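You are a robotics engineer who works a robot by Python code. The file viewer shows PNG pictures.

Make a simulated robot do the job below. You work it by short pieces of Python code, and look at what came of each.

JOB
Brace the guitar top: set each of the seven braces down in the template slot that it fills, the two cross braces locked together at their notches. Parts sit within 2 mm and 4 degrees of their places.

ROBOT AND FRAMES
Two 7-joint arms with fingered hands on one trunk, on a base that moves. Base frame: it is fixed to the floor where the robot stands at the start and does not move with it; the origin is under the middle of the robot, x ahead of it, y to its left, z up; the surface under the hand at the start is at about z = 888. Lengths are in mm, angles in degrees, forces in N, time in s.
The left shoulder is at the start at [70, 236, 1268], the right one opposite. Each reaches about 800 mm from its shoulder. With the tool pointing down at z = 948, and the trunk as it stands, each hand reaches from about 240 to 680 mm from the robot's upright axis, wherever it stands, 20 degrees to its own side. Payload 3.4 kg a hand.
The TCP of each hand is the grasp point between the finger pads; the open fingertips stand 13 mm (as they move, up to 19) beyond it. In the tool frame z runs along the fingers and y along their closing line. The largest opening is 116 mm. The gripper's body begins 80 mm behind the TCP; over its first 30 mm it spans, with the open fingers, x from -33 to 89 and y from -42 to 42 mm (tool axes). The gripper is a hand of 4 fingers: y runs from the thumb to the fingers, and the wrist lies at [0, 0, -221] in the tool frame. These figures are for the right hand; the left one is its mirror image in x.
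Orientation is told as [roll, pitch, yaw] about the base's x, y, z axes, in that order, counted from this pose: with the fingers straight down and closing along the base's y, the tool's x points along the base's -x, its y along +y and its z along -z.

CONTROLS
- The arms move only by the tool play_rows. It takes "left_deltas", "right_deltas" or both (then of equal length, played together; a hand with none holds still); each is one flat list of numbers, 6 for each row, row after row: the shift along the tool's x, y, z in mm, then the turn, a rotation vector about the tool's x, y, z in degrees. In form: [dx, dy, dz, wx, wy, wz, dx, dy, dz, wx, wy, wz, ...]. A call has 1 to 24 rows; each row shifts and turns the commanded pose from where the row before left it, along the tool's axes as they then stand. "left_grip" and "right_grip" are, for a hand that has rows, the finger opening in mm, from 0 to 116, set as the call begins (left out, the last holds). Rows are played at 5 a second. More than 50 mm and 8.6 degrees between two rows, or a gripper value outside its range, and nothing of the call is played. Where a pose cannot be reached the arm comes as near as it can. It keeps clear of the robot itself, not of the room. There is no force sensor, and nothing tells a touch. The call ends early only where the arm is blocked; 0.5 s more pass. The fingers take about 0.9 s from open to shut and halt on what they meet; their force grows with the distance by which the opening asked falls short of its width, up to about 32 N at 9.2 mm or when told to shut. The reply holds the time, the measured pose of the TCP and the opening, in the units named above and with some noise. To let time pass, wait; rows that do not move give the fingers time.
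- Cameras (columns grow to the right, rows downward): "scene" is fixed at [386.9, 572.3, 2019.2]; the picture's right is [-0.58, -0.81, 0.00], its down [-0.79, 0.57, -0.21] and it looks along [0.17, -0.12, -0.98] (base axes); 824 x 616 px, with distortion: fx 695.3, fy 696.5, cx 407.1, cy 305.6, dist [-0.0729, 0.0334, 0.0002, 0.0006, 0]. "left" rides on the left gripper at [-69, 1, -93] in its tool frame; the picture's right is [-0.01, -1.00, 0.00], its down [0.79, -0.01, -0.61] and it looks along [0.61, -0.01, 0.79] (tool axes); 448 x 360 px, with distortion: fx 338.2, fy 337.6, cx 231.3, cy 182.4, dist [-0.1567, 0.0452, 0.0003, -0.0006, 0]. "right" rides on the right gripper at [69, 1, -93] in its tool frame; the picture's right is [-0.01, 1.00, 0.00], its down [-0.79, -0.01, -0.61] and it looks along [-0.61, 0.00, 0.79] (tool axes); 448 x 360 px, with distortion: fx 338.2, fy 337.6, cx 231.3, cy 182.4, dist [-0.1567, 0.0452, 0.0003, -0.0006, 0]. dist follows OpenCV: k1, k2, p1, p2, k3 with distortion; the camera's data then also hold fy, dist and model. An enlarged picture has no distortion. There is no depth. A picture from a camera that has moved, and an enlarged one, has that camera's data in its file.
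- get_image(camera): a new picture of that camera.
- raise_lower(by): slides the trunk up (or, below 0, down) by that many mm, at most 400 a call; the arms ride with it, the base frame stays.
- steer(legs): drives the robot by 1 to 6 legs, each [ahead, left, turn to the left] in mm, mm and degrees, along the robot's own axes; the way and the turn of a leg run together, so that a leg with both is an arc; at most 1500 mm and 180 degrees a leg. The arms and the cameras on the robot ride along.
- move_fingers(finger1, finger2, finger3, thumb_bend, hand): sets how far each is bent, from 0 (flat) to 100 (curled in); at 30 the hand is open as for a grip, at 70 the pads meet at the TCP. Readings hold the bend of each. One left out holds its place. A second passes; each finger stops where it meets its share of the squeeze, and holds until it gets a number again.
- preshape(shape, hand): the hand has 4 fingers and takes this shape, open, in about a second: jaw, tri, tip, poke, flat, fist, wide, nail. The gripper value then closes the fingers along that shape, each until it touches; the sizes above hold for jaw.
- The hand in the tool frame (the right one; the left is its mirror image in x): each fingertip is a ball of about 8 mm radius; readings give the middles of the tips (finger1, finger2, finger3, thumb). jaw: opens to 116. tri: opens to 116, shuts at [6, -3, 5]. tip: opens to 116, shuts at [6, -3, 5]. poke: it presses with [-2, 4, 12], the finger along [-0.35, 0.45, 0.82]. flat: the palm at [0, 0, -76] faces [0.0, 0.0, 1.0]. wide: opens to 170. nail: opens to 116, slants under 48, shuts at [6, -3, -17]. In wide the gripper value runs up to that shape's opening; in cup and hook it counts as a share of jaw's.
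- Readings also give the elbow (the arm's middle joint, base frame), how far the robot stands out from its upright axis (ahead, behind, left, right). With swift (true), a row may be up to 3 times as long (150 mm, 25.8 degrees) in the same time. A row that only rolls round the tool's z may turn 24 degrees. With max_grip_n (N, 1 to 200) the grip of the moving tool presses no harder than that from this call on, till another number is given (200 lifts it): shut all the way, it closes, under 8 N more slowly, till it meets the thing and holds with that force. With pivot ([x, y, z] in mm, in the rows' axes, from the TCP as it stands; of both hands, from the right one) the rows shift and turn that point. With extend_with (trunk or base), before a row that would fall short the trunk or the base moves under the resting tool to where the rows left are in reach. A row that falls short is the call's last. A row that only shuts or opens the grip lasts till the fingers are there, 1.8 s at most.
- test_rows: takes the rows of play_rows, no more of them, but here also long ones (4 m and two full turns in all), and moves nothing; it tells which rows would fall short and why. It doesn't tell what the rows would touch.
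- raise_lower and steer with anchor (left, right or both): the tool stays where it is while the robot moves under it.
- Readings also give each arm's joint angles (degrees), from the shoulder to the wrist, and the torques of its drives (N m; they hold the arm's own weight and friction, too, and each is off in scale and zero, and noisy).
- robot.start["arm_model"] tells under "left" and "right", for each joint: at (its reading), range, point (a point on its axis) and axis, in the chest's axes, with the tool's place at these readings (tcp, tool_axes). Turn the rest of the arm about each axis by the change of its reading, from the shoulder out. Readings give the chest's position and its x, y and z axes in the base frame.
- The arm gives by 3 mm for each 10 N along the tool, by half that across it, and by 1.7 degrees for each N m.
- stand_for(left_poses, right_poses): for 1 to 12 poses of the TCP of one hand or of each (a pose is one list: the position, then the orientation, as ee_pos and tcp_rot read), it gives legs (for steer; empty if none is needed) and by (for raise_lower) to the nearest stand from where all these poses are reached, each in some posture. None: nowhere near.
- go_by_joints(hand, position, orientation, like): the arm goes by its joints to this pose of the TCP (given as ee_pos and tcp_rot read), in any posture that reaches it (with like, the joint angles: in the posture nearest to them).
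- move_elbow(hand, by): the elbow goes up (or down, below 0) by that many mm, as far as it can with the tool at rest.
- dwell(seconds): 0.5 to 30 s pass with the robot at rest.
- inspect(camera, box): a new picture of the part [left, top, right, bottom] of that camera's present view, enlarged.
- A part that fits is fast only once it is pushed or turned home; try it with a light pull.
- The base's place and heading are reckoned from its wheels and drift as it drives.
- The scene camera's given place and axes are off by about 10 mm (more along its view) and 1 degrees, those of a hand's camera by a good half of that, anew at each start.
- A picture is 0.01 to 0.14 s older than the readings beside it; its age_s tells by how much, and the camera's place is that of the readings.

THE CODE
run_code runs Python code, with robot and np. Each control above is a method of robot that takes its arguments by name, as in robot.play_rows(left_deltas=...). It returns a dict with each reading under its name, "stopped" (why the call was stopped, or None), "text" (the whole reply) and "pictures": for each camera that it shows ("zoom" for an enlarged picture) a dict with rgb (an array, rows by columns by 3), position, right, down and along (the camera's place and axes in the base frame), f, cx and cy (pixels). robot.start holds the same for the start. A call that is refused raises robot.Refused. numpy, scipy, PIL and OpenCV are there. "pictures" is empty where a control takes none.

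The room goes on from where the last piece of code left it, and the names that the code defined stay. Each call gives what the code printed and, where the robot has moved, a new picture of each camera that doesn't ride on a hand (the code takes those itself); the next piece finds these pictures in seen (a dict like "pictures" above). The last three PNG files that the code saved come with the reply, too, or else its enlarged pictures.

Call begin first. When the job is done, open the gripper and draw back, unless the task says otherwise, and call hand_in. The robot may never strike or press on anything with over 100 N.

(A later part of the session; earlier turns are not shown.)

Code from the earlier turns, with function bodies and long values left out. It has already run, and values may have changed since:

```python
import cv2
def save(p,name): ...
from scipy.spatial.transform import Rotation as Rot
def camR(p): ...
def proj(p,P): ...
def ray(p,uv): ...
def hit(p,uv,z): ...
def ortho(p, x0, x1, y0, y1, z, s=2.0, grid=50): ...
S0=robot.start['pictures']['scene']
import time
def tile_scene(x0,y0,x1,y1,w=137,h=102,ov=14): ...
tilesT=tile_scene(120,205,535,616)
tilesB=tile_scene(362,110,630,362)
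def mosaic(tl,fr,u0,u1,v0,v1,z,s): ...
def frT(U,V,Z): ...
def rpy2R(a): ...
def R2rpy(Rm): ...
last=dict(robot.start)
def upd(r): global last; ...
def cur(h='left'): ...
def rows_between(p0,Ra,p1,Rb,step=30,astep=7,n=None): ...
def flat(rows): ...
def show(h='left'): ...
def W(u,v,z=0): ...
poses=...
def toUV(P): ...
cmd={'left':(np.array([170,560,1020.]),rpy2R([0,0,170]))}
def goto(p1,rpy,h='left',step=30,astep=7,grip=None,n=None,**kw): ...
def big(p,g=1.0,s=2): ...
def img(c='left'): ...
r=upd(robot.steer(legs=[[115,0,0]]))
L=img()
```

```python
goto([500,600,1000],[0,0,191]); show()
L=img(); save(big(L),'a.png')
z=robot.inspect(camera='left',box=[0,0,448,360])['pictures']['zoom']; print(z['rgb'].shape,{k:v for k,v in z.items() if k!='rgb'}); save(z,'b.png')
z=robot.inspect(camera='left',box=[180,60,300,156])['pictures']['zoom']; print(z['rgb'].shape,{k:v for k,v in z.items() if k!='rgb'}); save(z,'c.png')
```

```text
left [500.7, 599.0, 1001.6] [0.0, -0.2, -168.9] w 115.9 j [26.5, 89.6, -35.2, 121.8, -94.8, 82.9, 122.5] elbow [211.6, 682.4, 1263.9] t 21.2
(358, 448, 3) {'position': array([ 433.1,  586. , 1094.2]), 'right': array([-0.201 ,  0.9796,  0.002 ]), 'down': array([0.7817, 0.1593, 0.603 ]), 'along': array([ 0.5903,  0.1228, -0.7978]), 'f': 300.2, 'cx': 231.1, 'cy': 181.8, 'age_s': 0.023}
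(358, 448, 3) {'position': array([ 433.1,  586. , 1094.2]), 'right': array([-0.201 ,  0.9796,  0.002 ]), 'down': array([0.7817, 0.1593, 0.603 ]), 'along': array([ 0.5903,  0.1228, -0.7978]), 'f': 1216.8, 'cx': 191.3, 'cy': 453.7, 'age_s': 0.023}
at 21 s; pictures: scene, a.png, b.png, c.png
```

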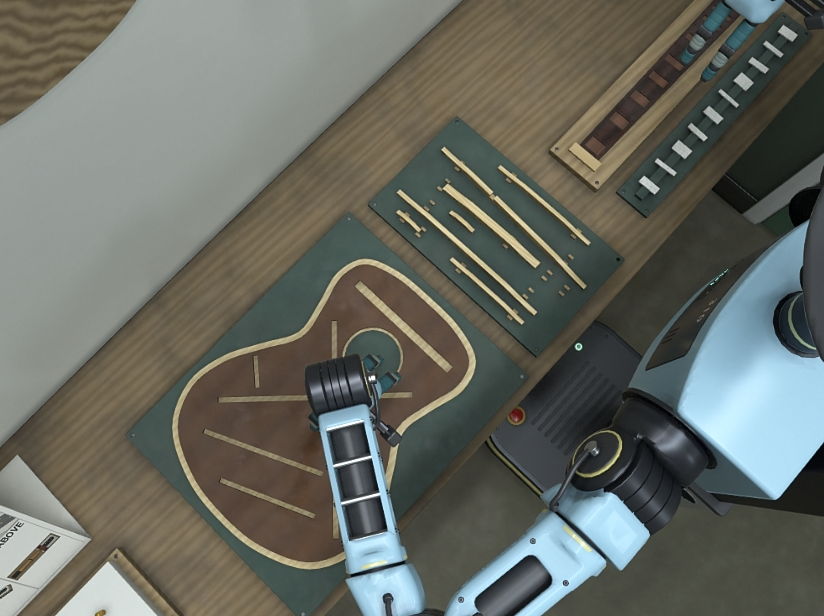

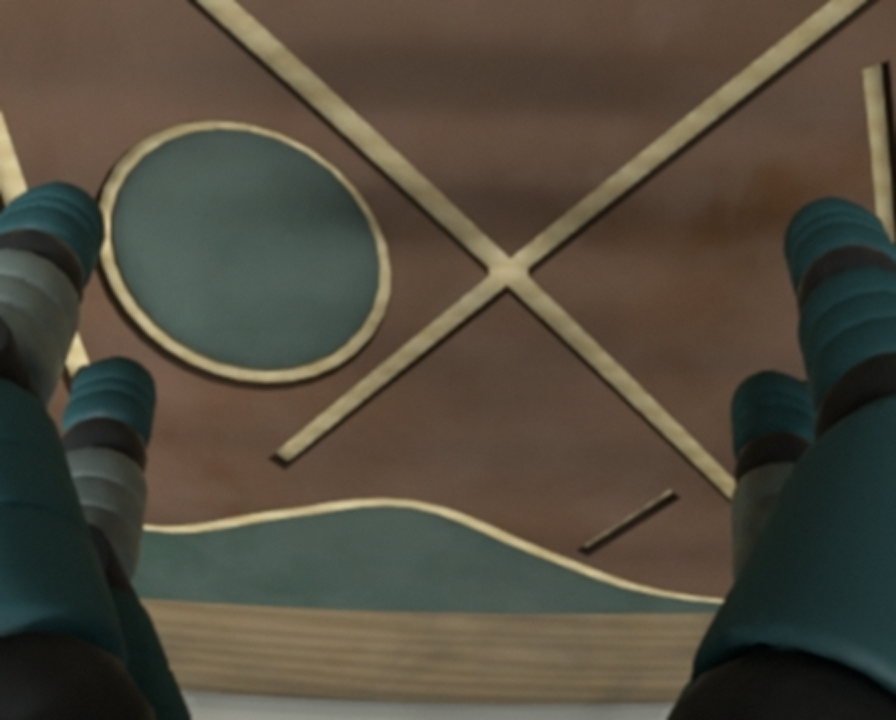

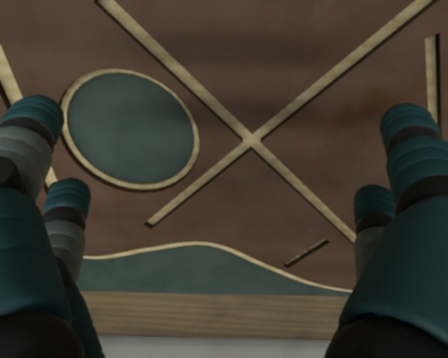

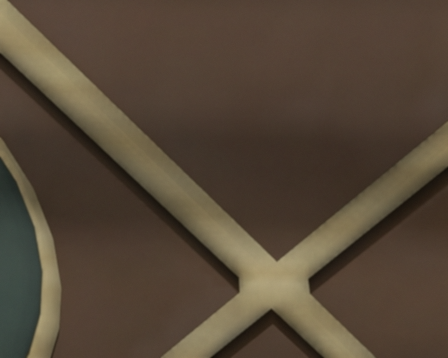

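```python
def avgpose(n=6,h='left'):
    P=[];Rs=[]
    for i in range(n):
        r=upd(robot.dwell(seconds=0.5)); P.append(r[h+'_ee_pos']); Rs.append(rpy2R(r[h+'_tcp_rot']))
    P=np.array(P); Rr=Rot.from_matrix(np.array(Rs)); Rm=Rr.mean()
    return P.mean(0),Rm.as_matrix(),P,(Rr*Rm.inv()).as_rotvec(degrees=True)
t0=time.time()
pm,Rm,P,rv=avgpose(10); print(P,rv.round(2),P.std(0),rv.std(0),time.time()-t0)
def hires(cam='left',box=(0,0,448,360),k=3):
    x0,y0,x1,y1=box; w=448/k; h=360/k
    nx=max(1,int(np.ceil((x1-x0-8)/(w-8)))); ny=max(1,int(np.ceil((y1-y0-8)/(h-8))))
    tl=[]
    for a in (np.linspace(x0,x1-w,nx) if nx>1 else [min(max((x0+x1-w)/2,0),448-w)]):
        for b in (np.linspace(y0,y1-h,ny) if ny>1 else [min(max((y0+y1-h)/2,0),360-h)]):
            tl.append(robot.inspect(camera=cam,box=[int(a),int(b),int(a+w),int(b+h)])['pictures']['zoom'])
    f=338.*k
    ex=np.array([[(-p['cx'])/p['f'],(-p['cy'])/p['f'],(p['rgb'].shape[1]-1-p['cx'])/p['f'],(p['rgb'].shape[0]-1-p['cy'])/p['f']] for p in tl])
    a0,b0=ex[:,0].min(),ex[:,1].min(); a1,b1=ex[:,2].max(),ex[:,3].max()
    Wd=int((a1-a0)*f);H=int((b1-b0)*f)
    X,Y=np.meshgrid(a0+np.arange(Wd)/f,b0+np.arange(H)/f)
    out=np.zeros((H,Wd,3),np.uint8);best=np.zeros((H,Wd))-1e-3
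    for p in tl:
        U=(X*p['f']+p['cx']).astype(np.float32);V=(Y*p['f']+p['cy']).astype(np.float32);hh,ww=p['rgb'].shape[:2]
        m=np.minimum(np.minimum(U,ww-1-U),np.minimum(V,hh-1-V));kk=m>best
        out[kk]=cv2.remap(p['rgb'],U,V,cv2.INTER_CUBIC)[kk];best[kk]=m[kk]
    q={kk:tl[0][kk] for kk in('position','right','down','along')}
    q.update(rgb=out,f=f,cx=-a0*f,cy=-b0*f,spread=np.ptp([p['position'] for p in tl],axis=0))
    return q
t0=time.time(); H=hires(k=2.5); print(H['rgb'].shape,H['spread'],H['position'],time.time()-t0); save(H,'a.png')
```

```text
[[ 500.9  599.1 1001.7]
 [ 500.6  599.2 1001.1]
 [ 500.6  599.2 1001.2]
 [ 500.6  599.1 1001.2]
 [ 500.6  599.2 1001.2]
 [ 500.6  599.1 1001.2]
 [ 500.6  599.2 1001.2]
 [ 500.6  599.2 1001.2]
 [ 500.6  599.2 1001.2]
 [ 500.6  599.2 1001.2]] [[ 0.02 -0.09 -0.  ]
 [-0.    0.01 -0.  ]
 [-0.    0.01 -0.  ]
 [-0.    0.01 -0.  ]
 [-0.    0.01 -0.  ]
 [-0.    0.01 -0.  ]
 [-0.    0.01 -0.  ]
 [-0.    0.01 -0.  ]
 [-0.    0.01 -0.  ]
 [-0.    0.01 -0.  ]] [0.09       0.04582576 0.15620499] [5.77565900e-03 2.94387799e-02 4.77082244e-16] 8.493776321411133
(1006, 1254, 3) [0. 0. 0.] [ 433.   586.1 1093.7] 9.507349729537964
at 26 s; pictures: scene, a.png
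```

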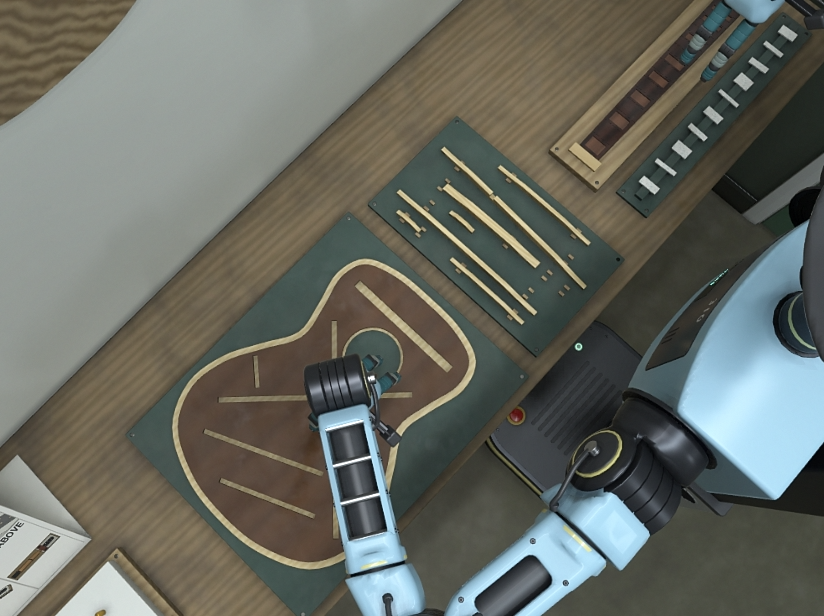

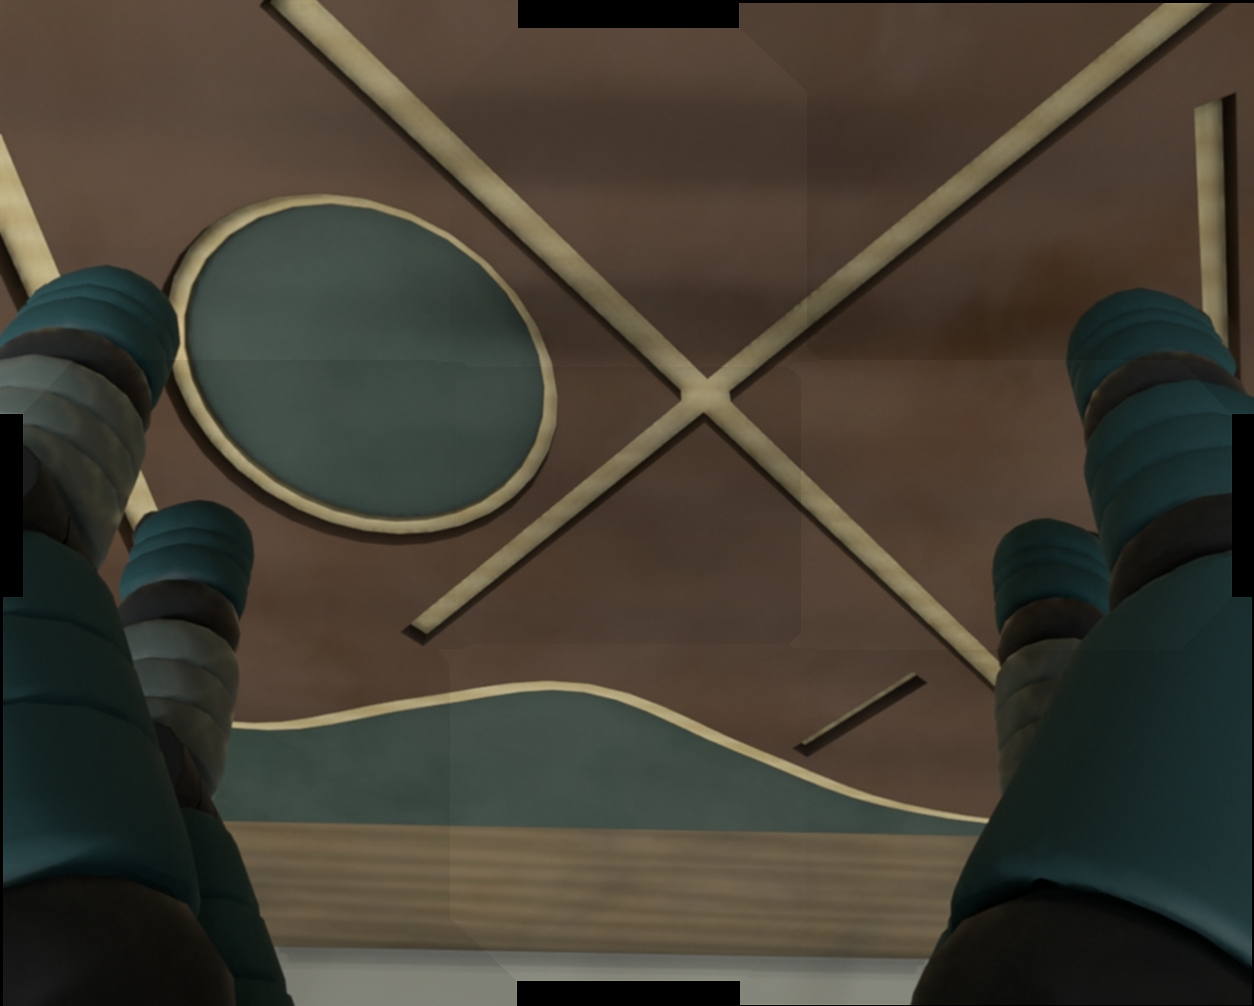

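```python
views=[]
def settle(s=1.0): return upd(robot.dwell(seconds=s))
def view(k=2.5,box=(0,0,448,360),store=None,s=1.0):
    settle(s); H=hires(k=k,box=box); H['tp'],H['tR']=cur(); H['j']=list(last['left_joint angles']); H['w']=last['left_gripper_width']; H['tips']=np.array(last['left_fingertips']); H['cmd']=cmd['left']
    if store is not None: store.append(H)
    return H
H['tp'],H['tR']=cur(); H['j']=list(last['left_joint angles']); views.append(H)
for p,a in [([520,720,1010],[0,0,215]),([430,640,970],[0,0,230]),([520,610,965],[0,0,149]),([600,690,985],[0,0,151]),([560,640,965],[0,0,56]),([545,600,1040],[0,0,90]),([530,520,985],[0,0,130])]:
    goto(p,a); view(store=views); show()
save(np.vstack([np.hstack([cv2.resize(v['rgb'],(400,320)) for v in views[i:i+4]]) for i in (0,4)]),'a.png')
```

```text
left [521.0, 720.1, 1010.6] [-0.4, -0.1, -145.2] w 115.9 j [29.1, 85.7, -32.5, 97.1, -94.4, 87.4, 123.5] elbow [216.2, 684.2, 1250.8] t 29.0
left [429.9, 639.6, 970.0] [-0.2, 0.0, -130.2] w 115.9 j [21.9, 111.5, -49.1, 126.3, -88.0, 58.1, 151.9] elbow [170.3, 663.1, 1351.1] t 31.6
left [519.3, 610.1, 964.5] [0.1, -0.3, 148.8] w 115.9 j [23.9, 81.2, -34.9, 114.6, -101.9, 83.9, 77.7] elbow [224.9, 678.7, 1224.5] t 35.5
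left [600.1, 689.9, 983.5] [-0.1, -0.2, 150.9] w 115.9 j [42.9, 63.3, -37.9, 84.3, -110.3, 95.9, 60.9] elbow [294.9, 660.5, 1186.2] t 37.9
left [560.5, 639.8, 964.8] [0.2, -0.1, 56.0] w 115.9 j [36.6, 73.4, -43.1, 102.0, -104.3, 87.7, -21.9] elbow [257.9, 675.5, 1204.5] t 42.1
left [545.2, 601.3, 1039.0] [0.2, -0.2, 90.0] w 115.9 j [40.7, 76.5, -37.5, 113.3, -98.0, 97.8, 20.5] elbow [249.5, 677.4, 1224.5] t 44.6
left [530.1, 517.6, 983.7] [-0.1, -0.4, 129.7] w 115.9 j [34.6, 69.5, -42.0, 123.8, -107.4, 95.0, 74.8] elbow [264.0, 668.7, 1193.9] t 47.2
at 47 s; pictures: scene, a.png
```

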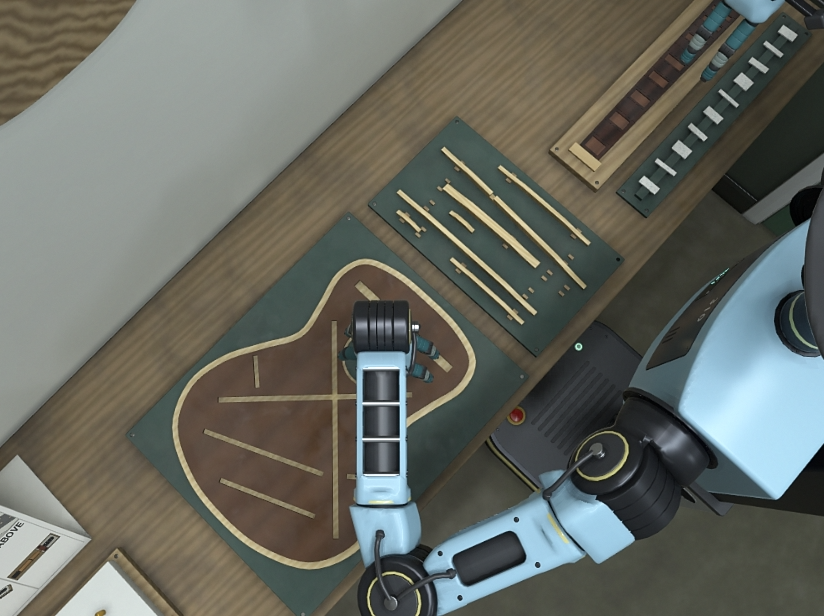

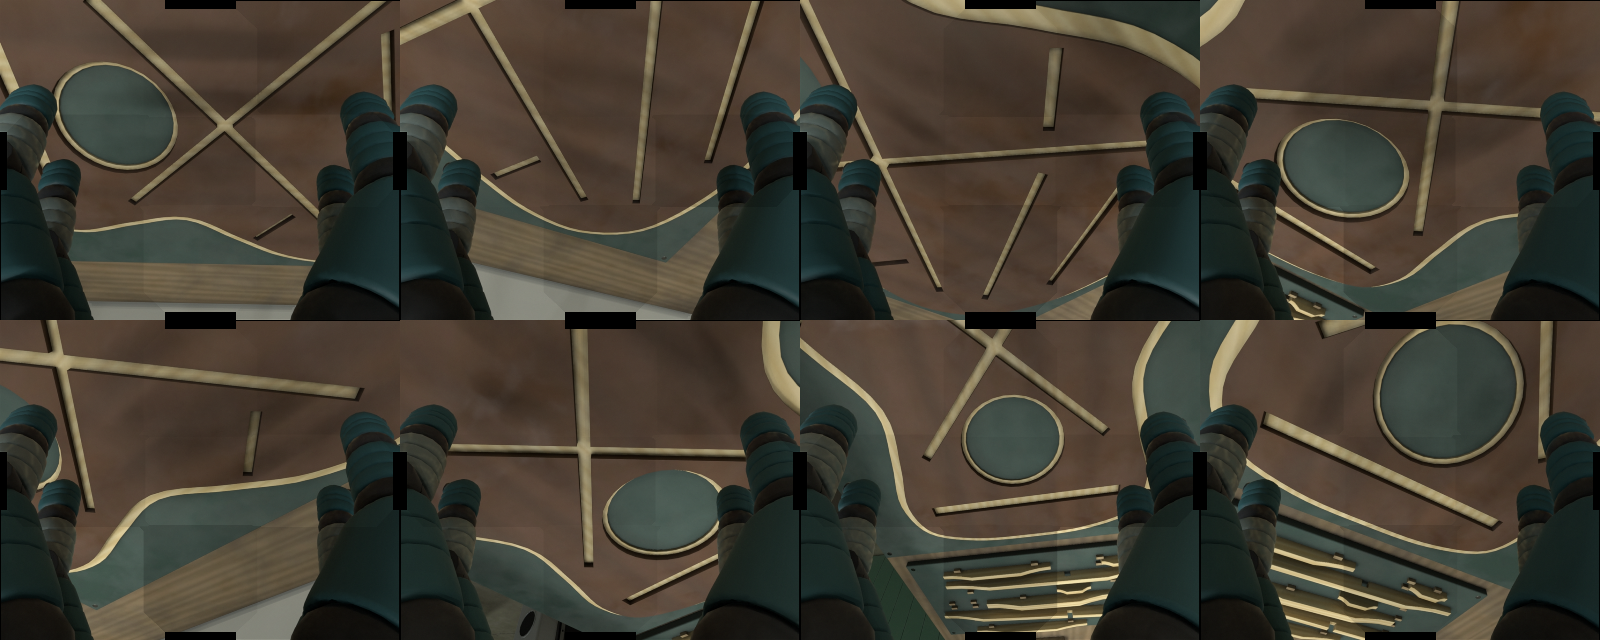

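```python
def Rt(yaw,tx=0,ty=0): return rpy2R([0,0,yaw])@Rot.from_rotvec([tx,ty,0],degrees=True).as_matrix()
for p,Rm in [([540,470,1000],Rt(191,0,-15)),([500,600,1020],Rt(191,15,-10)),([470,740,1000],Rt(191,-15,-15)),([480,740,1040],Rt(130,0,-15)),([500,700,1000],Rt(260,0,0)),([520,600,1000],Rt(191,0,15))]:
    goto(p,Rm); view(store=views); show()
tviews=[]
for p,Rm in [([560,420,1020],Rt(191,0,0)),([560,250,1020],Rt(191,0,-10)),([650,300,985],Rt(191,0,0)),([650,340,985],Rt(101,0,0)),([540,330,985],Rt(101,0,0)),([600,200,985],Rt(101,0,0))]:
    goto(p,Rm); view(store=tviews); show()
save(np.vstack([np.hstack([cv2.resize(v['rgb'],(400,320)) for v in views[i:i+3]]) for i in (8,11)]),'a.png')
save(np.vstack([np.hstack([cv2.resize(v['rgb'],(600,480)) for v in tviews[i:i+3]]) for i in (0,3)]),'b.png')
```

```text
left [541.3, 470.0, 999.6] [-0.2, -15.0, -169.1] w 115.9 j [57.3, 56.3, -61.8, 111.0, -94.7, 105.9, 141.6] elbow [341.7, 642.7, 1186.6] t 50.4
left [500.7, 599.1, 1018.5] [-15.2, -10.2, -168.0] w 115.9 j [57.2, 74.7, -61.4, 117.9, -103.8, 108.5, 130.0] elbow [269.4, 676.0, 1229.5] t 53.0
left [471.0, 740.7, 998.4] [15.2, -14.9, -171.1] w 115.9 j [52.3, 82.0, -58.3, 75.3, -80.6, 100.0, 82.5] elbow [238.7, 682.3, 1241.8] t 55.6
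left [480.8, 738.6, 1039.2] [0.3, -15.1, 129.6] w 115.9 j [54.2, 89.0, -56.6, 103.2, -102.1, 98.1, 42.2] elbow [212.6, 681.2, 1269.3] t 59.9
left [501.6, 699.8, 1000.5] [-0.4, 0.1, -100.3] w 115.9 j [46.6, 92.1, -56.1, 104.7, -91.1, 80.8, 172.0] elbow [202.0, 680.0, 1270.9] t 65.1
left [521.0, 596.9, 999.7] [0.0, 14.8, -169.4] w 115.9 j [42.9, 97.7, -56.9, 129.7, -103.7, 63.8, 127.4] elbow [183.0, 679.0, 1289.7] t 68.8
left [561.1, 418.6, 1020.0] [-0.2, -0.2, -169.1] w 115.9 j [56.1, 51.9, -58.5, 122.5, -105.4, 103.8, 153.1] elbow [356.2, 636.8, 1177.0] t 72.4
left [562.1, 250.2, 1018.3] [-0.2, -10.0, -169.0] w 115.9 j [69.8, 21.1, -75.2, 105.3, -96.6, 103.3, 172.3] elbow [465.9, 529.4, 1188.1] t 75.2
left [649.5, 295.9, 981.2] [-0.1, -0.1, -169.4] w 115.9 j [70.5, 23.7, -78.2, 94.3, -107.6, 94.9, 157.8] elbow [458.5, 538.2, 1189.2] t 77.7
left [649.7, 340.1, 983.4] [0.1, -0.2, 100.9] w 115.9 j [75.0, 31.2, -83.0, 97.1, -103.0, 90.8, 65.0] elbow [447.5, 566.7, 1209.7] t 82.2
left [537.3, 329.7, 985.0] [0.0, -0.2, 100.8] w 115.9 j [71.5, 42.0, -83.8, 124.6, -105.0, 92.7, 81.4] elbow [408.6, 605.1, 1202.4] t 84.6
left [596.8, 200.9, 983.9] [0.0, -0.2, 100.8] w 115.9 j [73.8, 11.9, -85.5, 97.9, -105.7, 93.3, 84.9] elbow [484.8, 486.7, 1196.4] t 87.1
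at 87 s; pictures: scene, a.png, b.png
```

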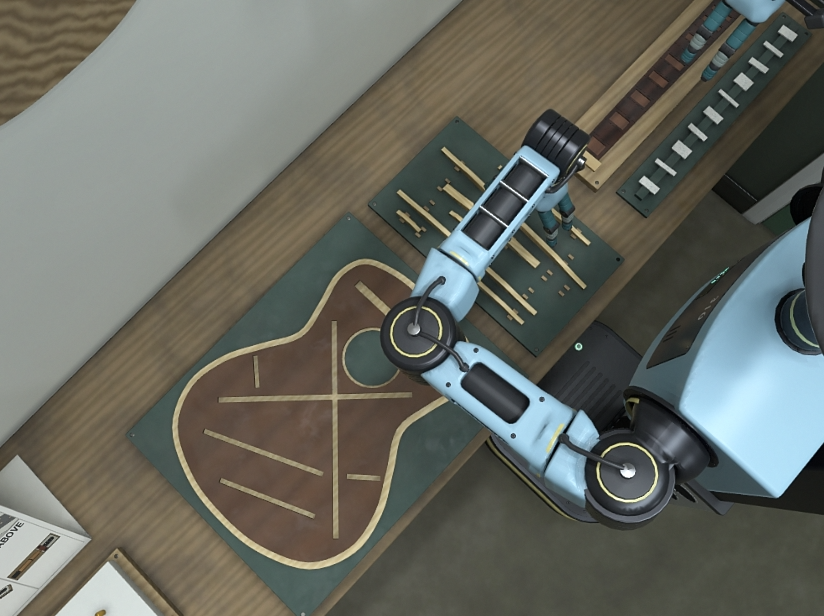

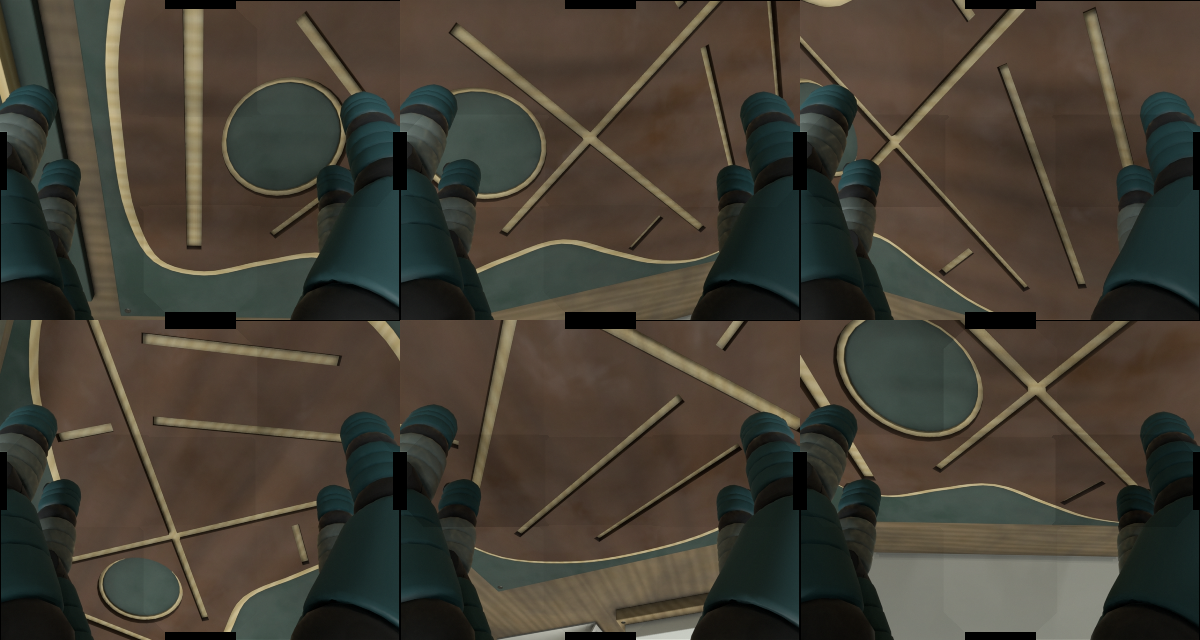

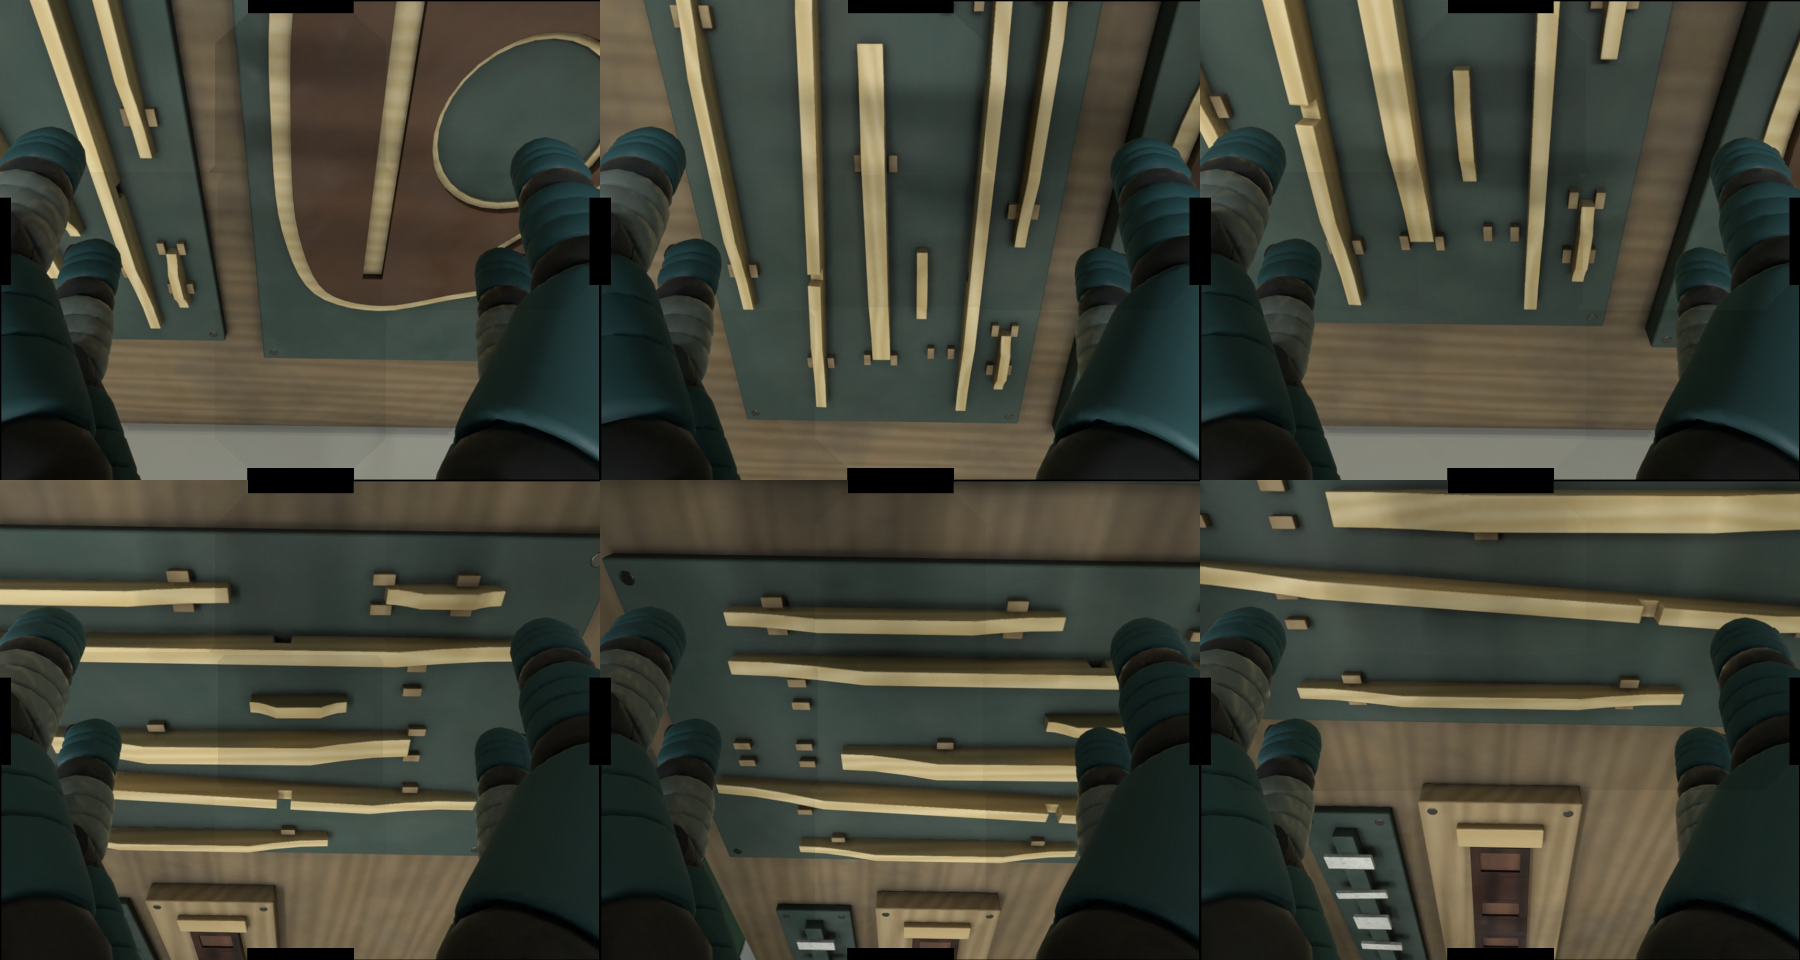

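```python
from scipy.optimize import least_squares
from scipy.ndimage import map_coordinates, gaussian_filter, gaussian_filter1d
def tri(obs):
    A=np.zeros((3,3));b=np.zeros(3)
    for p,uv in obs:
        d=ray(p,np.array(uv,float));M=np.eye(3)-np.outer(d,d);A+=M;b+=M@p['position']
    X=np.linalg.solve(A,b); return X,[ (proj(p,X)-uv).round(1).tolist() for p,uv in obs]
sc=3.135
obs=[(views[0],np.array([706,396.]))]+[(views[i],np.array(q)*sc) for i,q in [(2,(81,162)),(3,(236,106)),(4,(60,41)),(5,(184,131)),(6,(195,29)),(9,(190,139)),(10,(93,142)),(11,(174,217)),(13,(236,70))]]
X,e=tri(obs);print(X,e)
def mt(c,r): return W(860-r/2.4,780-c/2.4,895)
print(mt(675,529))
ends={'X1':((300,901),(888,316),8.8),'X2':((355,206),(887,742),8.8),'WD':((1059.5,781),(1060.5,276),13.8),'TA':((435,701),(233,251),7.8),'TB':((303,787),(149,431),7.8),'SF':((494,284),(576,187),7.5),'SN':((573,870),(491,772),7.5)}
sn=list(ends)
sp0=S0['position']
slots={}
for k,(a,b,w) in ends.items():
    A=mt(*a);B=mt(*b); s=(X[2]-sp0[2])/(895-sp0[2]); c0=mt(675,529)
    A=X+(A-c0)*s;B=X+(B-c0)*s
    slots[k]=np.array([*((A+B)/2)[:2],np.degrees(np.arctan2(*(B-A)[1::-1])),np.linalg.norm(B-A),w])
    print(k,slots[k].round(1))
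def rect(s,z):
    a=np.radians(s[2]);d=np.array([np.cos(a),np.sin(a)]);n=np.array([-d[1],d[0]])
    return np.array([[*(s[:2]+i*d*s[3]/2+j*n*s[4]/2),z] for i,j in((-1,-1),(1,-1),(1,1),(-1,1))])
def drawpoly(im,p,P,col=(255,0,0),closed=True,n=10):
    P=np.asarray(P,float)
    Q=np.vstack([P,P[:1]]) if closed else P
    for a,b in zip(Q[:-1],Q[1:]):
        S=a+(b-a)*np.linspace(0,1,n+1)[:,None]; ok=((S-p['position'])@p['along'])>20
        uv=proj(p,S)
        for i in range(n):
            if ok[i] and ok[i+1] and np.abs(uv[i:i+2]).max()<1e4: cv2.line(im,tuple((uv[i]*16).astype(int).tolist()),tuple((uv[i+1]*16).astype(int).tolist()),col,1,cv2.LINE_AA,4)
ims=[]
for v in views[:12]:
    im=v['rgb'].copy()
    for s in slots.values(): drawpoly(im,v,rect(s,X[2]),(0,255,255))
    ims.append(cv2.resize(im,(500,400),interpolation=cv2.INTER_AREA))
save(np.vstack([np.hstack(ims[i:i+4]) for i in (0,4,8)]),'a.png')
```

```text
[535.07652067 623.8246675  900.38081652] [[4.5, -3.1], [4.5, 0.6], [8.7, 2.4], [3.1, 10.3], [14.4, 18.6], [-7.1, 8.2], [1.5, -3.0], [13.1, 7.0], [2.3, 3.4], [5.2, -11.4]]
[532.66639964 611.62481104 895.        ]
X1 [496.3 650.5 -34.1 343.9   8.8]
X2 [ 553.2  650.2 -124.2  313.2    8.8]
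WD [565.7 467.1  10.9 209.4  13.8]
TA [529.7 766.8  35.2 204.5   7.8]
TB [467.  800.3  34.4 160.8   7.8]
SF [643.5 704.  -29.2  52.7   7.5]
SN [404.9 658.9  50.9  53.    7.5]
at 87 s; pictures: a.png
```

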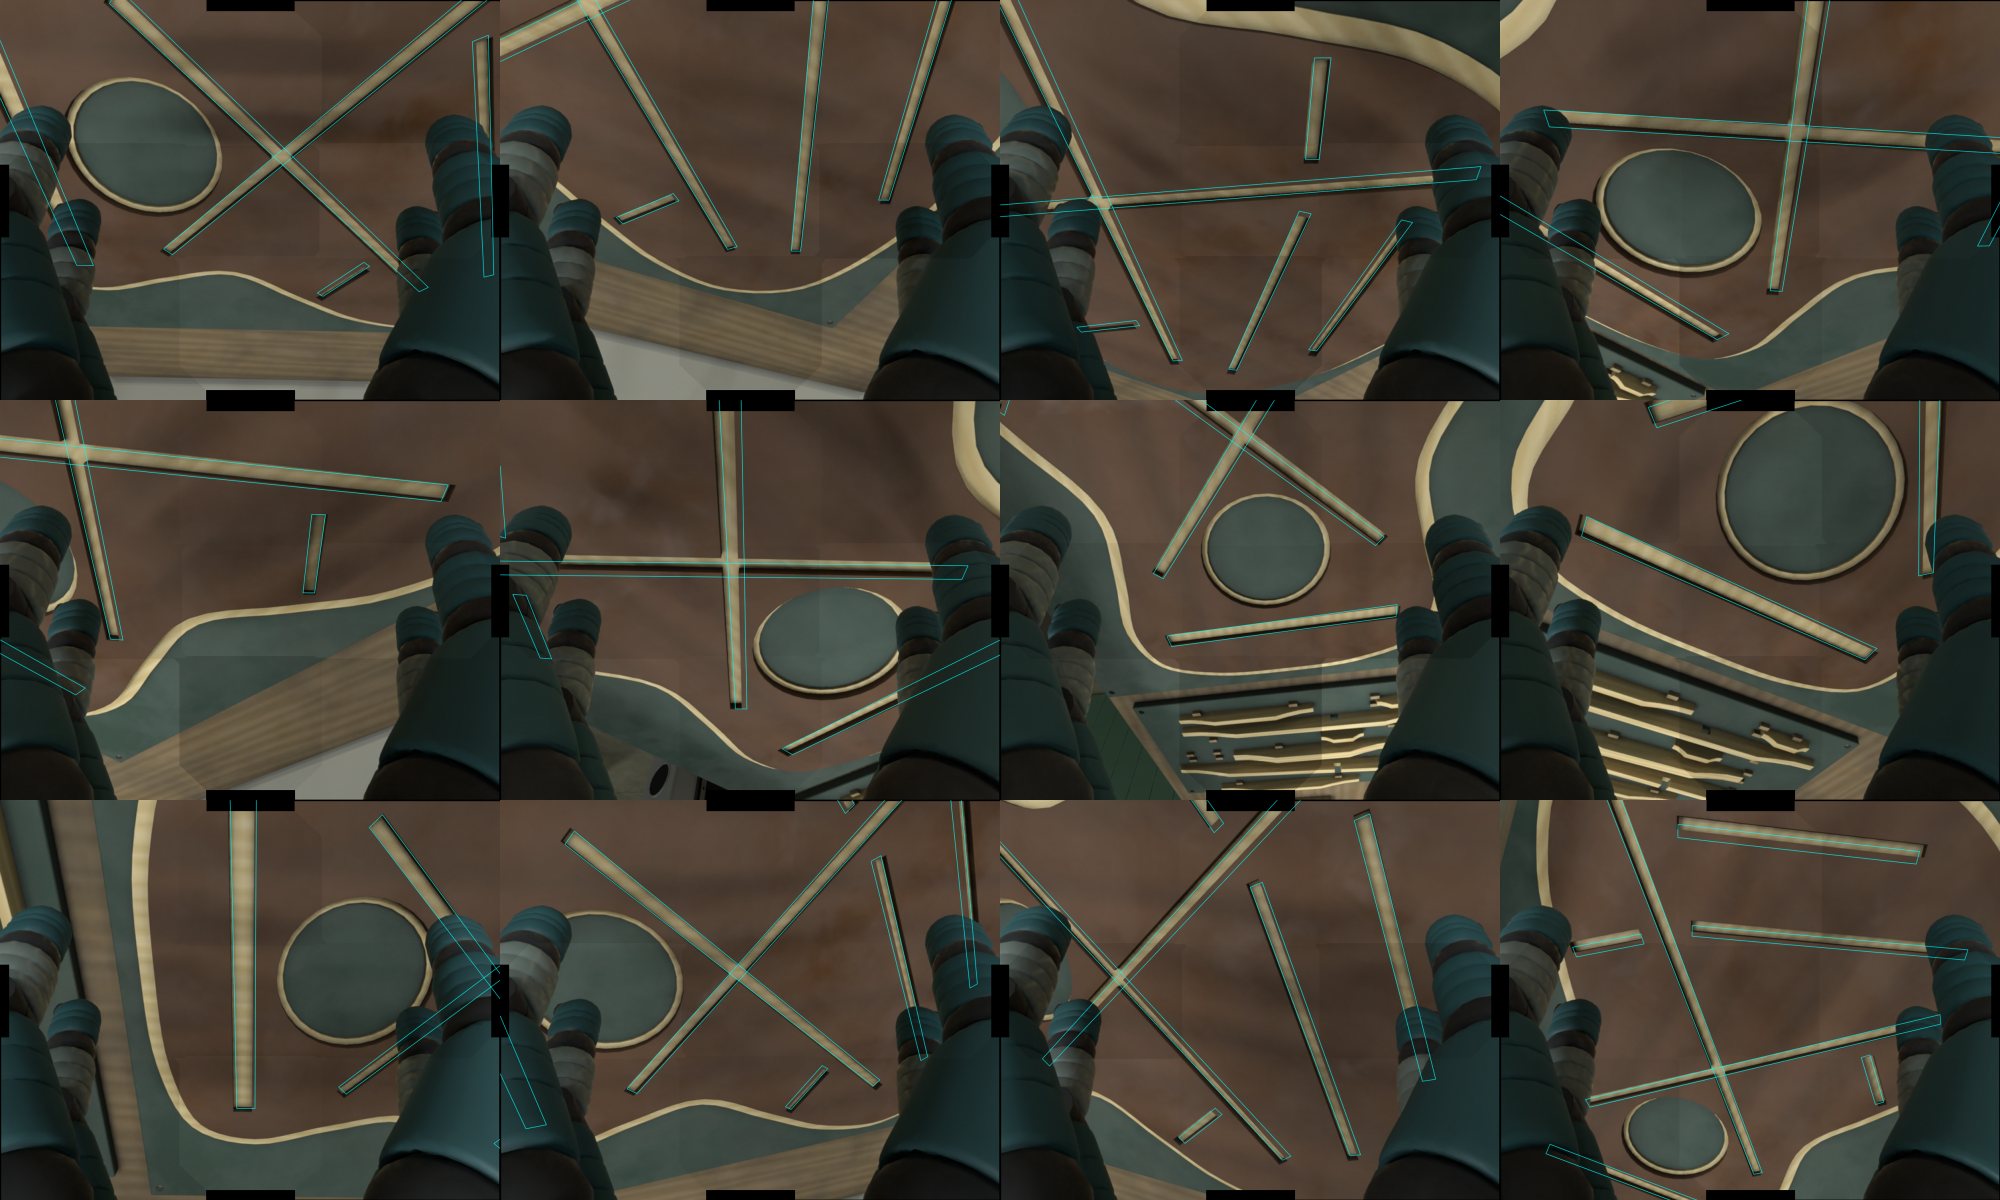

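```python
# nominal camera in tool frame from the pictures
Cs=np.array([v['tR'].T@(v['position']-v['tp']) for v in views]); print(Cs.mean(0),Cs.std(0))
Rc=Rot.from_matrix(np.array([v['tR'].T@camR(v).T for v in views])); Rc0=Rc.mean().as_matrix(); print(Rc0.T.round(4),(Rc*Rc.mean().inv()).as_rotvec(degrees=True).std(0))
C0=Cs.mean(0)
def rv2R(r): return Rot.from_rotvec(r,degrees=True).as_matrix()
def toolpose_from_pic(v):
    Rw=camR(v).T; u,_,vt=np.linalg.svd(Rw); Rw=u@vt
    tR=Rw@Rc0.T; return v['position']-tR@C0,tR
def mkcam(v,tp,tR,he):
    Rw=tR@rv2R(he[3:])@Rc0; q=dict(v); q['position']=tp+tR@(C0+he[:3]); q['right'],q['down'],q['along']=Rw.T; return q
def vcam(v,he,dv=np.zeros(6)):
    if 'pp' not in v: v['pp'],v['pR']=toolpose_from_pic(v)
    return mkcam(v,v['pp']+dv[:3],rv2R(dv[3:])@v['pR'],he)
def scam(p,ds):
    q=dict(p); Rw=rv2R(ds[3:])@camR(p).T; q['position']=p['position']+ds[:3]; q['right'],q['down'],q['along']=Rw.T; return q
def fingermask_open(v):
    H,Wd=v['rgb'].shape[:2]; m=np.ones((H,Wd),np.uint8)
    for poly in ([(0,290),(60,255),(140,250),(195,320),(190,480),(265,500),(270,570),(245,820),(310,1006),(0,1006)],[(1254,360),(1220,300),(1140,272),(1080,290),(1050,360),(1070,500),(1000,515),(978,570),(980,800),(890,1006),(1254,1006)]):
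        cv2.fillPoly(m,[np.array(poly)],0)
    m[cv2.dilate((v['rgb'].max(2)==0).astype(np.uint8),np.ones((9,9)))>0]=0
    return m
for v in views+tviews: v['mask']=fingermask_open(v); v['g']=gaussian_filter(v['rgb'][...,1].astype(np.float32),0.7)
for p in tilesT+tilesB: p['g']=gaussian_filter(p['rgb'][...,1].astype(np.float32),0.7); p['mask']=np.ones(p['g'].shape,np.uint8)
def zplane(G,xy): return G[0]+G[2]*(xy[...,0]-530)/1000+G[3]*(xy[...,1]-630)/1000
def slotedges(s,G,floor):
    r=rect(s,0); r[:,2]=zplane(G,r)-(G[1] if floor else 0); return r
def inslot(s,P,mg):
    a=np.radians(s[2]);d=P[...,:2]-s[:2]; return (np.abs(d@[np.cos(a),np.sin(a)])<s[3]/2+mg)&(np.abs(d@[-np.sin(a),np.cos(a)])<s[4]/2+mg)
def edge_search(c,P,Pin,rng,sign=1,minc=25,key='g'):
    # P points on edge, tangent direction taken from the list ends; Pin a point displaced toward the bright side
    uv=proj(c,P); t=uv[-1]-uv[0]; t/=np.linalg.norm(t); n=np.array([-t[1],t[0]])
    if ((proj(c,Pin)-uv)@n).mean()<0: n=-n
    ss=np.arange(-rng-3,rng+3.01,0.5); S=uv[:,None]+ss[None,:,None]*n
    H,Wd=c[key].shape
    ok=(S[...,0].min(1)>3)&(S[...,0].max(1)<Wd-4)&(S[...,1].min(1)>3)&(S[...,1].max(1)<H-4)
    out=np.full((len(P),2),np.nan)
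    if not ok.any(): return out
    S=S[ok]; pr=sum(map_coordinates(c[key],[(S+k*t)[...,1],(S+k*t)[...,0]],order=1) for k in(-1.5,0,1.5))/3
    mk=map_coordinates(c['mask'],[S[...,1],S[...,0]],order=0).min(1)>0
    gr=sign*np.gradient(pr,axis=1); i=gr[:,6:-6].argmax(1)+6; res=[]
    for j,(ii,g_,p_) in enumerate(zip(i,gr,pr)):
        if not mk[j] or sign*(p_[ii+5]-p_[ii-5])<minc or ii==6 or ii==len(ss)-7: res.append([np.nan]*2); continue
        den=g_[ii-1]-2*g_[ii]+g_[ii+1]; o=0.5*(g_[ii-1]-g_[ii+1])/den if den<0 else 0
        res.append(uv[ok][j]+(ss[ii]+0.5*o)*n)
    out[ok]=res; return out
def measure_slots(c,slots,G,rng,names=None,sp=8,block=None):
    M=[]
    for k in (names or sn):
        s=slots[k]; top=slotedges(s,G,False); fl=slotedges(s,G,True); cen=np.r_[s[:2],0]
        for e in range(4):
            A,B=top[e],top[(e+1)%4]; t=(B-A)/np.linalg.norm(B-A); nin=np.array([-t[1],t[0],0])
            wall=(c['position']-A)@nin>0
            if wall: A,B=fl[e],fl[(e+1)%4]
            Ln=np.linalg.norm(B-A)
            ts=np.linspace(0.3,0.7,3) if e%2 else np.linspace(5/Ln,1-5/Ln,max(3,int(Ln/sp)))
            P=A+(B-A)*ts[:,None]
            keep=((P-c['position'])@c['along']>30)
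            if k in('X1','X2'): keep&=~inslot(slots['X2' if k=='X1' else 'X1'],P,7)
            # the floor next to the edge must be seen
            Q=P+nin*1.0; d=Q-c['position']
            if wall: Q2=Q-d*(G[1]/-d[:,2])[:,None]
            else: Q2=Q+d*(G[1]/-d[:,2])[:,None]
            keep&=inslot(s,Q2,-0.5)
            if block is not None: keep&=~block(c,P)
            if keep.sum()<2: continue
            P=P[keep]; uv=edge_search(c,P,P+nin,rng); uv=uv[~np.isnan(uv[:,0])]
            if len(uv): M.append((k,e,wall,np.c_[(uv[:,0]-c['cx'])/c['f'],(uv[:,1]-c['cy'])/c['f'],np.ones(len(uv))]))
    return M
def res_slots(c,M,E):
    Rm=camR(c); out=[]
    for k,e,wall,n in M:
        r=E[k][int(wall)]; l=np.cross(Rm@(r[e]-c['position']),Rm@(r[(e+1)%4]-c['position'])); out.append(n@l/np.hypot(l[0],l[1])*c['f'])
    return np.concatenate(out) if out else np.zeros(0)
def allE(slots,G): return {k:(slotedges(s,G,False),slotedges(s,G,True)) for k,s in slots.items()}
G=np.array([902,3.,0,0]); he=np.zeros(6); dvs=np.zeros((len(views),6))
ds=np.r_[X[:2]-mt(675,529)[:2],0,0,0,0]
def fitview(v,he,dv,rngs,names=None,block=None,sig=(1.0,0.3),sp=8):
    E=allE(slots,G)
    for rng in rngs:
        M=measure_slots(vcam(v,he,dv),slots,G,rng,names,block=block,sp=sp)
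        f=lambda d: np.r_[res_slots(vcam(v,he,d),M,E),d[:3]/sig[0],d[3:]/sig[1]]
        dv=least_squares(f,dv,loss='soft_l1',f_scale=max(0.5,rng/8)).x
    r=f(dv)[:-6]
    return dv,r
for i,v in enumerate(views):
    dvs[i],r=fitview(v,he,dvs[i],[28,14,8],sig=(2,0.6)); print(i,dvs[i].round(2),len(r),np.median(np.abs(r)).round(2))
```

```text
[-68.82696998  -0.46230282 -93.11054929] [0.71691554 0.72606244 0.88621906]
[[-9.500e-03 -1.000e+00 -2.000e-04]
 [ 7.946e-01 -7.400e-03 -6.071e-01]
 [ 6.071e-01 -6.000e-03  7.946e-01]] [0.0664959  0.06265299 0.08090586]
0 [-0.38  2.71 -1.5  -0.7  -0.38  0.16] 141 1.47
1 [-0.43  2.19 -1.72 -0.37 -0.59  0.18] 153 1.15
2 [-1.57  2.11 -2.23 -0.38 -0.79 -0.01] 205 1.96
3 [ 2.16  1.85 -0.9  -0.39 -0.12  0.18] 97 1.52
4 [ 0.97 -0.16 -2.11 -0.7  -0.69  0.35] 89 1.59
5 [ 1.33 -5.49  0.56  0.55  0.91  0.27] 106 1.11
6 [ 0.09 -2.76 -1.61 -0.3   0.4   0.31] 118 0.9
7 [ 1.76  0.5  -2.62 -1.25  0.07  0.64] 78 1.91
8 [ 0.34  2.53 -0.18 -0.63  0.08  0.41] 79 0.32
9 [ 0.24  2.59 -1.96 -0.71 -0.35  0.26] 208 1.09
10 [ 0.93  1.84 -3.58 -0.35 -0.33  0.33] 197 1.11
11 [ 2.88 -3.07 -3.52 -0.26  0.29  0.28] 265 1.09
12 [-3.74  0.23 -2.42 -0.05 -0.59  0.15] 160 1.43
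13 [-0.88  1.7  -2.23 -0.54 -0.28  0.1 ] 100 1.61
at 87 s; pictures: none, as the robot has not moved
```

```python
def pack(): return np.r_[np.concatenate([slots[k] for k in sn]),G,he,ds,dvs.ravel()]
def unpack(x):
    sl={k:x[5*i:5*i+5].copy() for i,k in enumerate(sn)}; return sl,x[35:39].copy(),x[39:45].copy(),x[45:51].copy(),x[51:].reshape(-1,6).copy()
def BA(rng,rngs,sig=(0.7,0.15),usescene=True):
    global slots,G,he,ds,dvs
    Ms=[measure_slots(vcam(v,he,dvs[i]),slots,G,rng) for i,v in enumerate(views)]
    Mt=[measure_slots(scam(p,ds),slots,G,rngs) for p in tilesT] if usescene else []
    def f(x,parts=False):
        sl,g,h,d,dv=unpack(x);E=allE(sl,g)
        a=[res_slots(vcam(v,h,dv[i]),Ms[i],E)/0.7 for i,v in enumerate(views)]
        b=[res_slots(scam(p,d),Mt[i],E)/0.5 for i,p in enumerate(tilesT) if usescene and Mt[i]]
        if parts: return a,b
        return np.concatenate(a+b+[(dv[:,:3]/sig[0]).ravel(),(dv[:,3:]/sig[1]).ravel(),h[:3]/6,h[3:]/0.7,d[:3]/20,d[3:]/1.5,g[2:]/3])
    s=least_squares(f,pack(),loss='soft_l1',f_scale=2.5,x_scale='jac',max_nfev=15)
    slots,G,he,ds,dvs=unpack(s.x); a,b=f(s.x,True)
    print('hand',np.median(np.abs(np.concatenate(a)))*0.7,'scene',np.median(np.abs(np.concatenate(b)))*0.5 if b else None,len(np.concatenate(b)) if b else 0,'G',G.round(2),'he',he.round(2),'ds',ds.round(2))
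t0=time.time()
BA(8,0,usescene=False)
# scene pose first
for rng in (14,8):
    Mt=[measure_slots(scam(p,ds),slots,G,rng) for p in tilesT];E=allE(slots,G)
    ds=least_squares(lambda d:np.concatenate([res_slots(scam(p,d),Mt[i],E) for i,p in enumerate(tilesT)]+[d[:3]/20,d[3:]/1.5]),ds,loss='soft_l1').x
BA(5,5);BA(4,4)
for k in sn: print(k,slots[k].round(2))
print(dvs.round(2),time.time()-t0)
```

```text
hand 0.10063119648170095 scene None 0 G [ 9.0627e+02  5.2600e+00 -8.8000e-01 -2.6000e-01] he [ 1.91 -3.95 -2.56 -0.64 -0.02 -0.41] ds [-0. -0.  0.  0. -0.  0.]
hand 0.08916130282442104 scene None 0 G [ 9.0636e+02  5.3100e+00 -8.0000e-01 -2.8000e-01] he [ 1.97 -3.9  -2.59 -0.64 -0.03 -0.41] ds [ 0.  0. -0.  0.  0.  0.]
hand 0.07799234232404686 scene None 0 G [ 9.0629e+02  5.2900e+00 -6.6000e-01 -4.0000e-01] he [ 2.06 -3.94 -2.56 -0.65 -0.06 -0.39] ds [-0.  0. -0.  0. -0.  0.]
X1 [  -4645.37  352848.77 1020819.83 -184708.61 -368386.24]
X2 [ 554.97  652.46 -124.    316.04    8.85]
WD [567.29 468.31  11.   211.06  13.8 ]
TA [530.63 769.59  35.43 206.34   7.9 ]
TB [467.59 803.26  34.7  162.77   7.82]
SF [645.4  706.72 -29.42  53.38   7.85]
SN [  70080.51   46828.18  185990.74 -128830.54   -8639.79]
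[[-0.21  0.1   0.14 -0.02 -0.01 -0.02]
 [ 0.72  0.5   0.54  0.06 -0.06  0.04]
 [ 0.42 -0.92  0.19 -0.05 -0.03 -0.02]
 [ 0.34  0.87 -0.26  0.02 -0.    0.04]
 [ 0.13  0.35  0.2   0.01 -0.05 -0.01]
 [ 0.04 -0.84  0.22 -0.05  0.07  0.08]
 [-0.85  0.36  0.59  0.01  0.01  0.  ]
 [ 0.25 -0.23 -0.85  0.05  0.04  0.02]
 [-0.29 -0.27  0.67 -0.01 -0.03 -0.03]
 [-0.17  0.48 -0.9  -0.04 -0.02 -0.01]
 [ 0.17  0.32  0.4   0.08 -0.04  0.02]
 [-0.27 -0.57 -0.17  0.01  0.06 -0.08]
 [-0.07 -0.32 -0.42 -0.12  0.01  0.02]
 [-0.24  0.08 -0.45  0.    0.08 -0.02]] 55.21178603172302
at 87 s; pictures: none, as the robot has not moved
```

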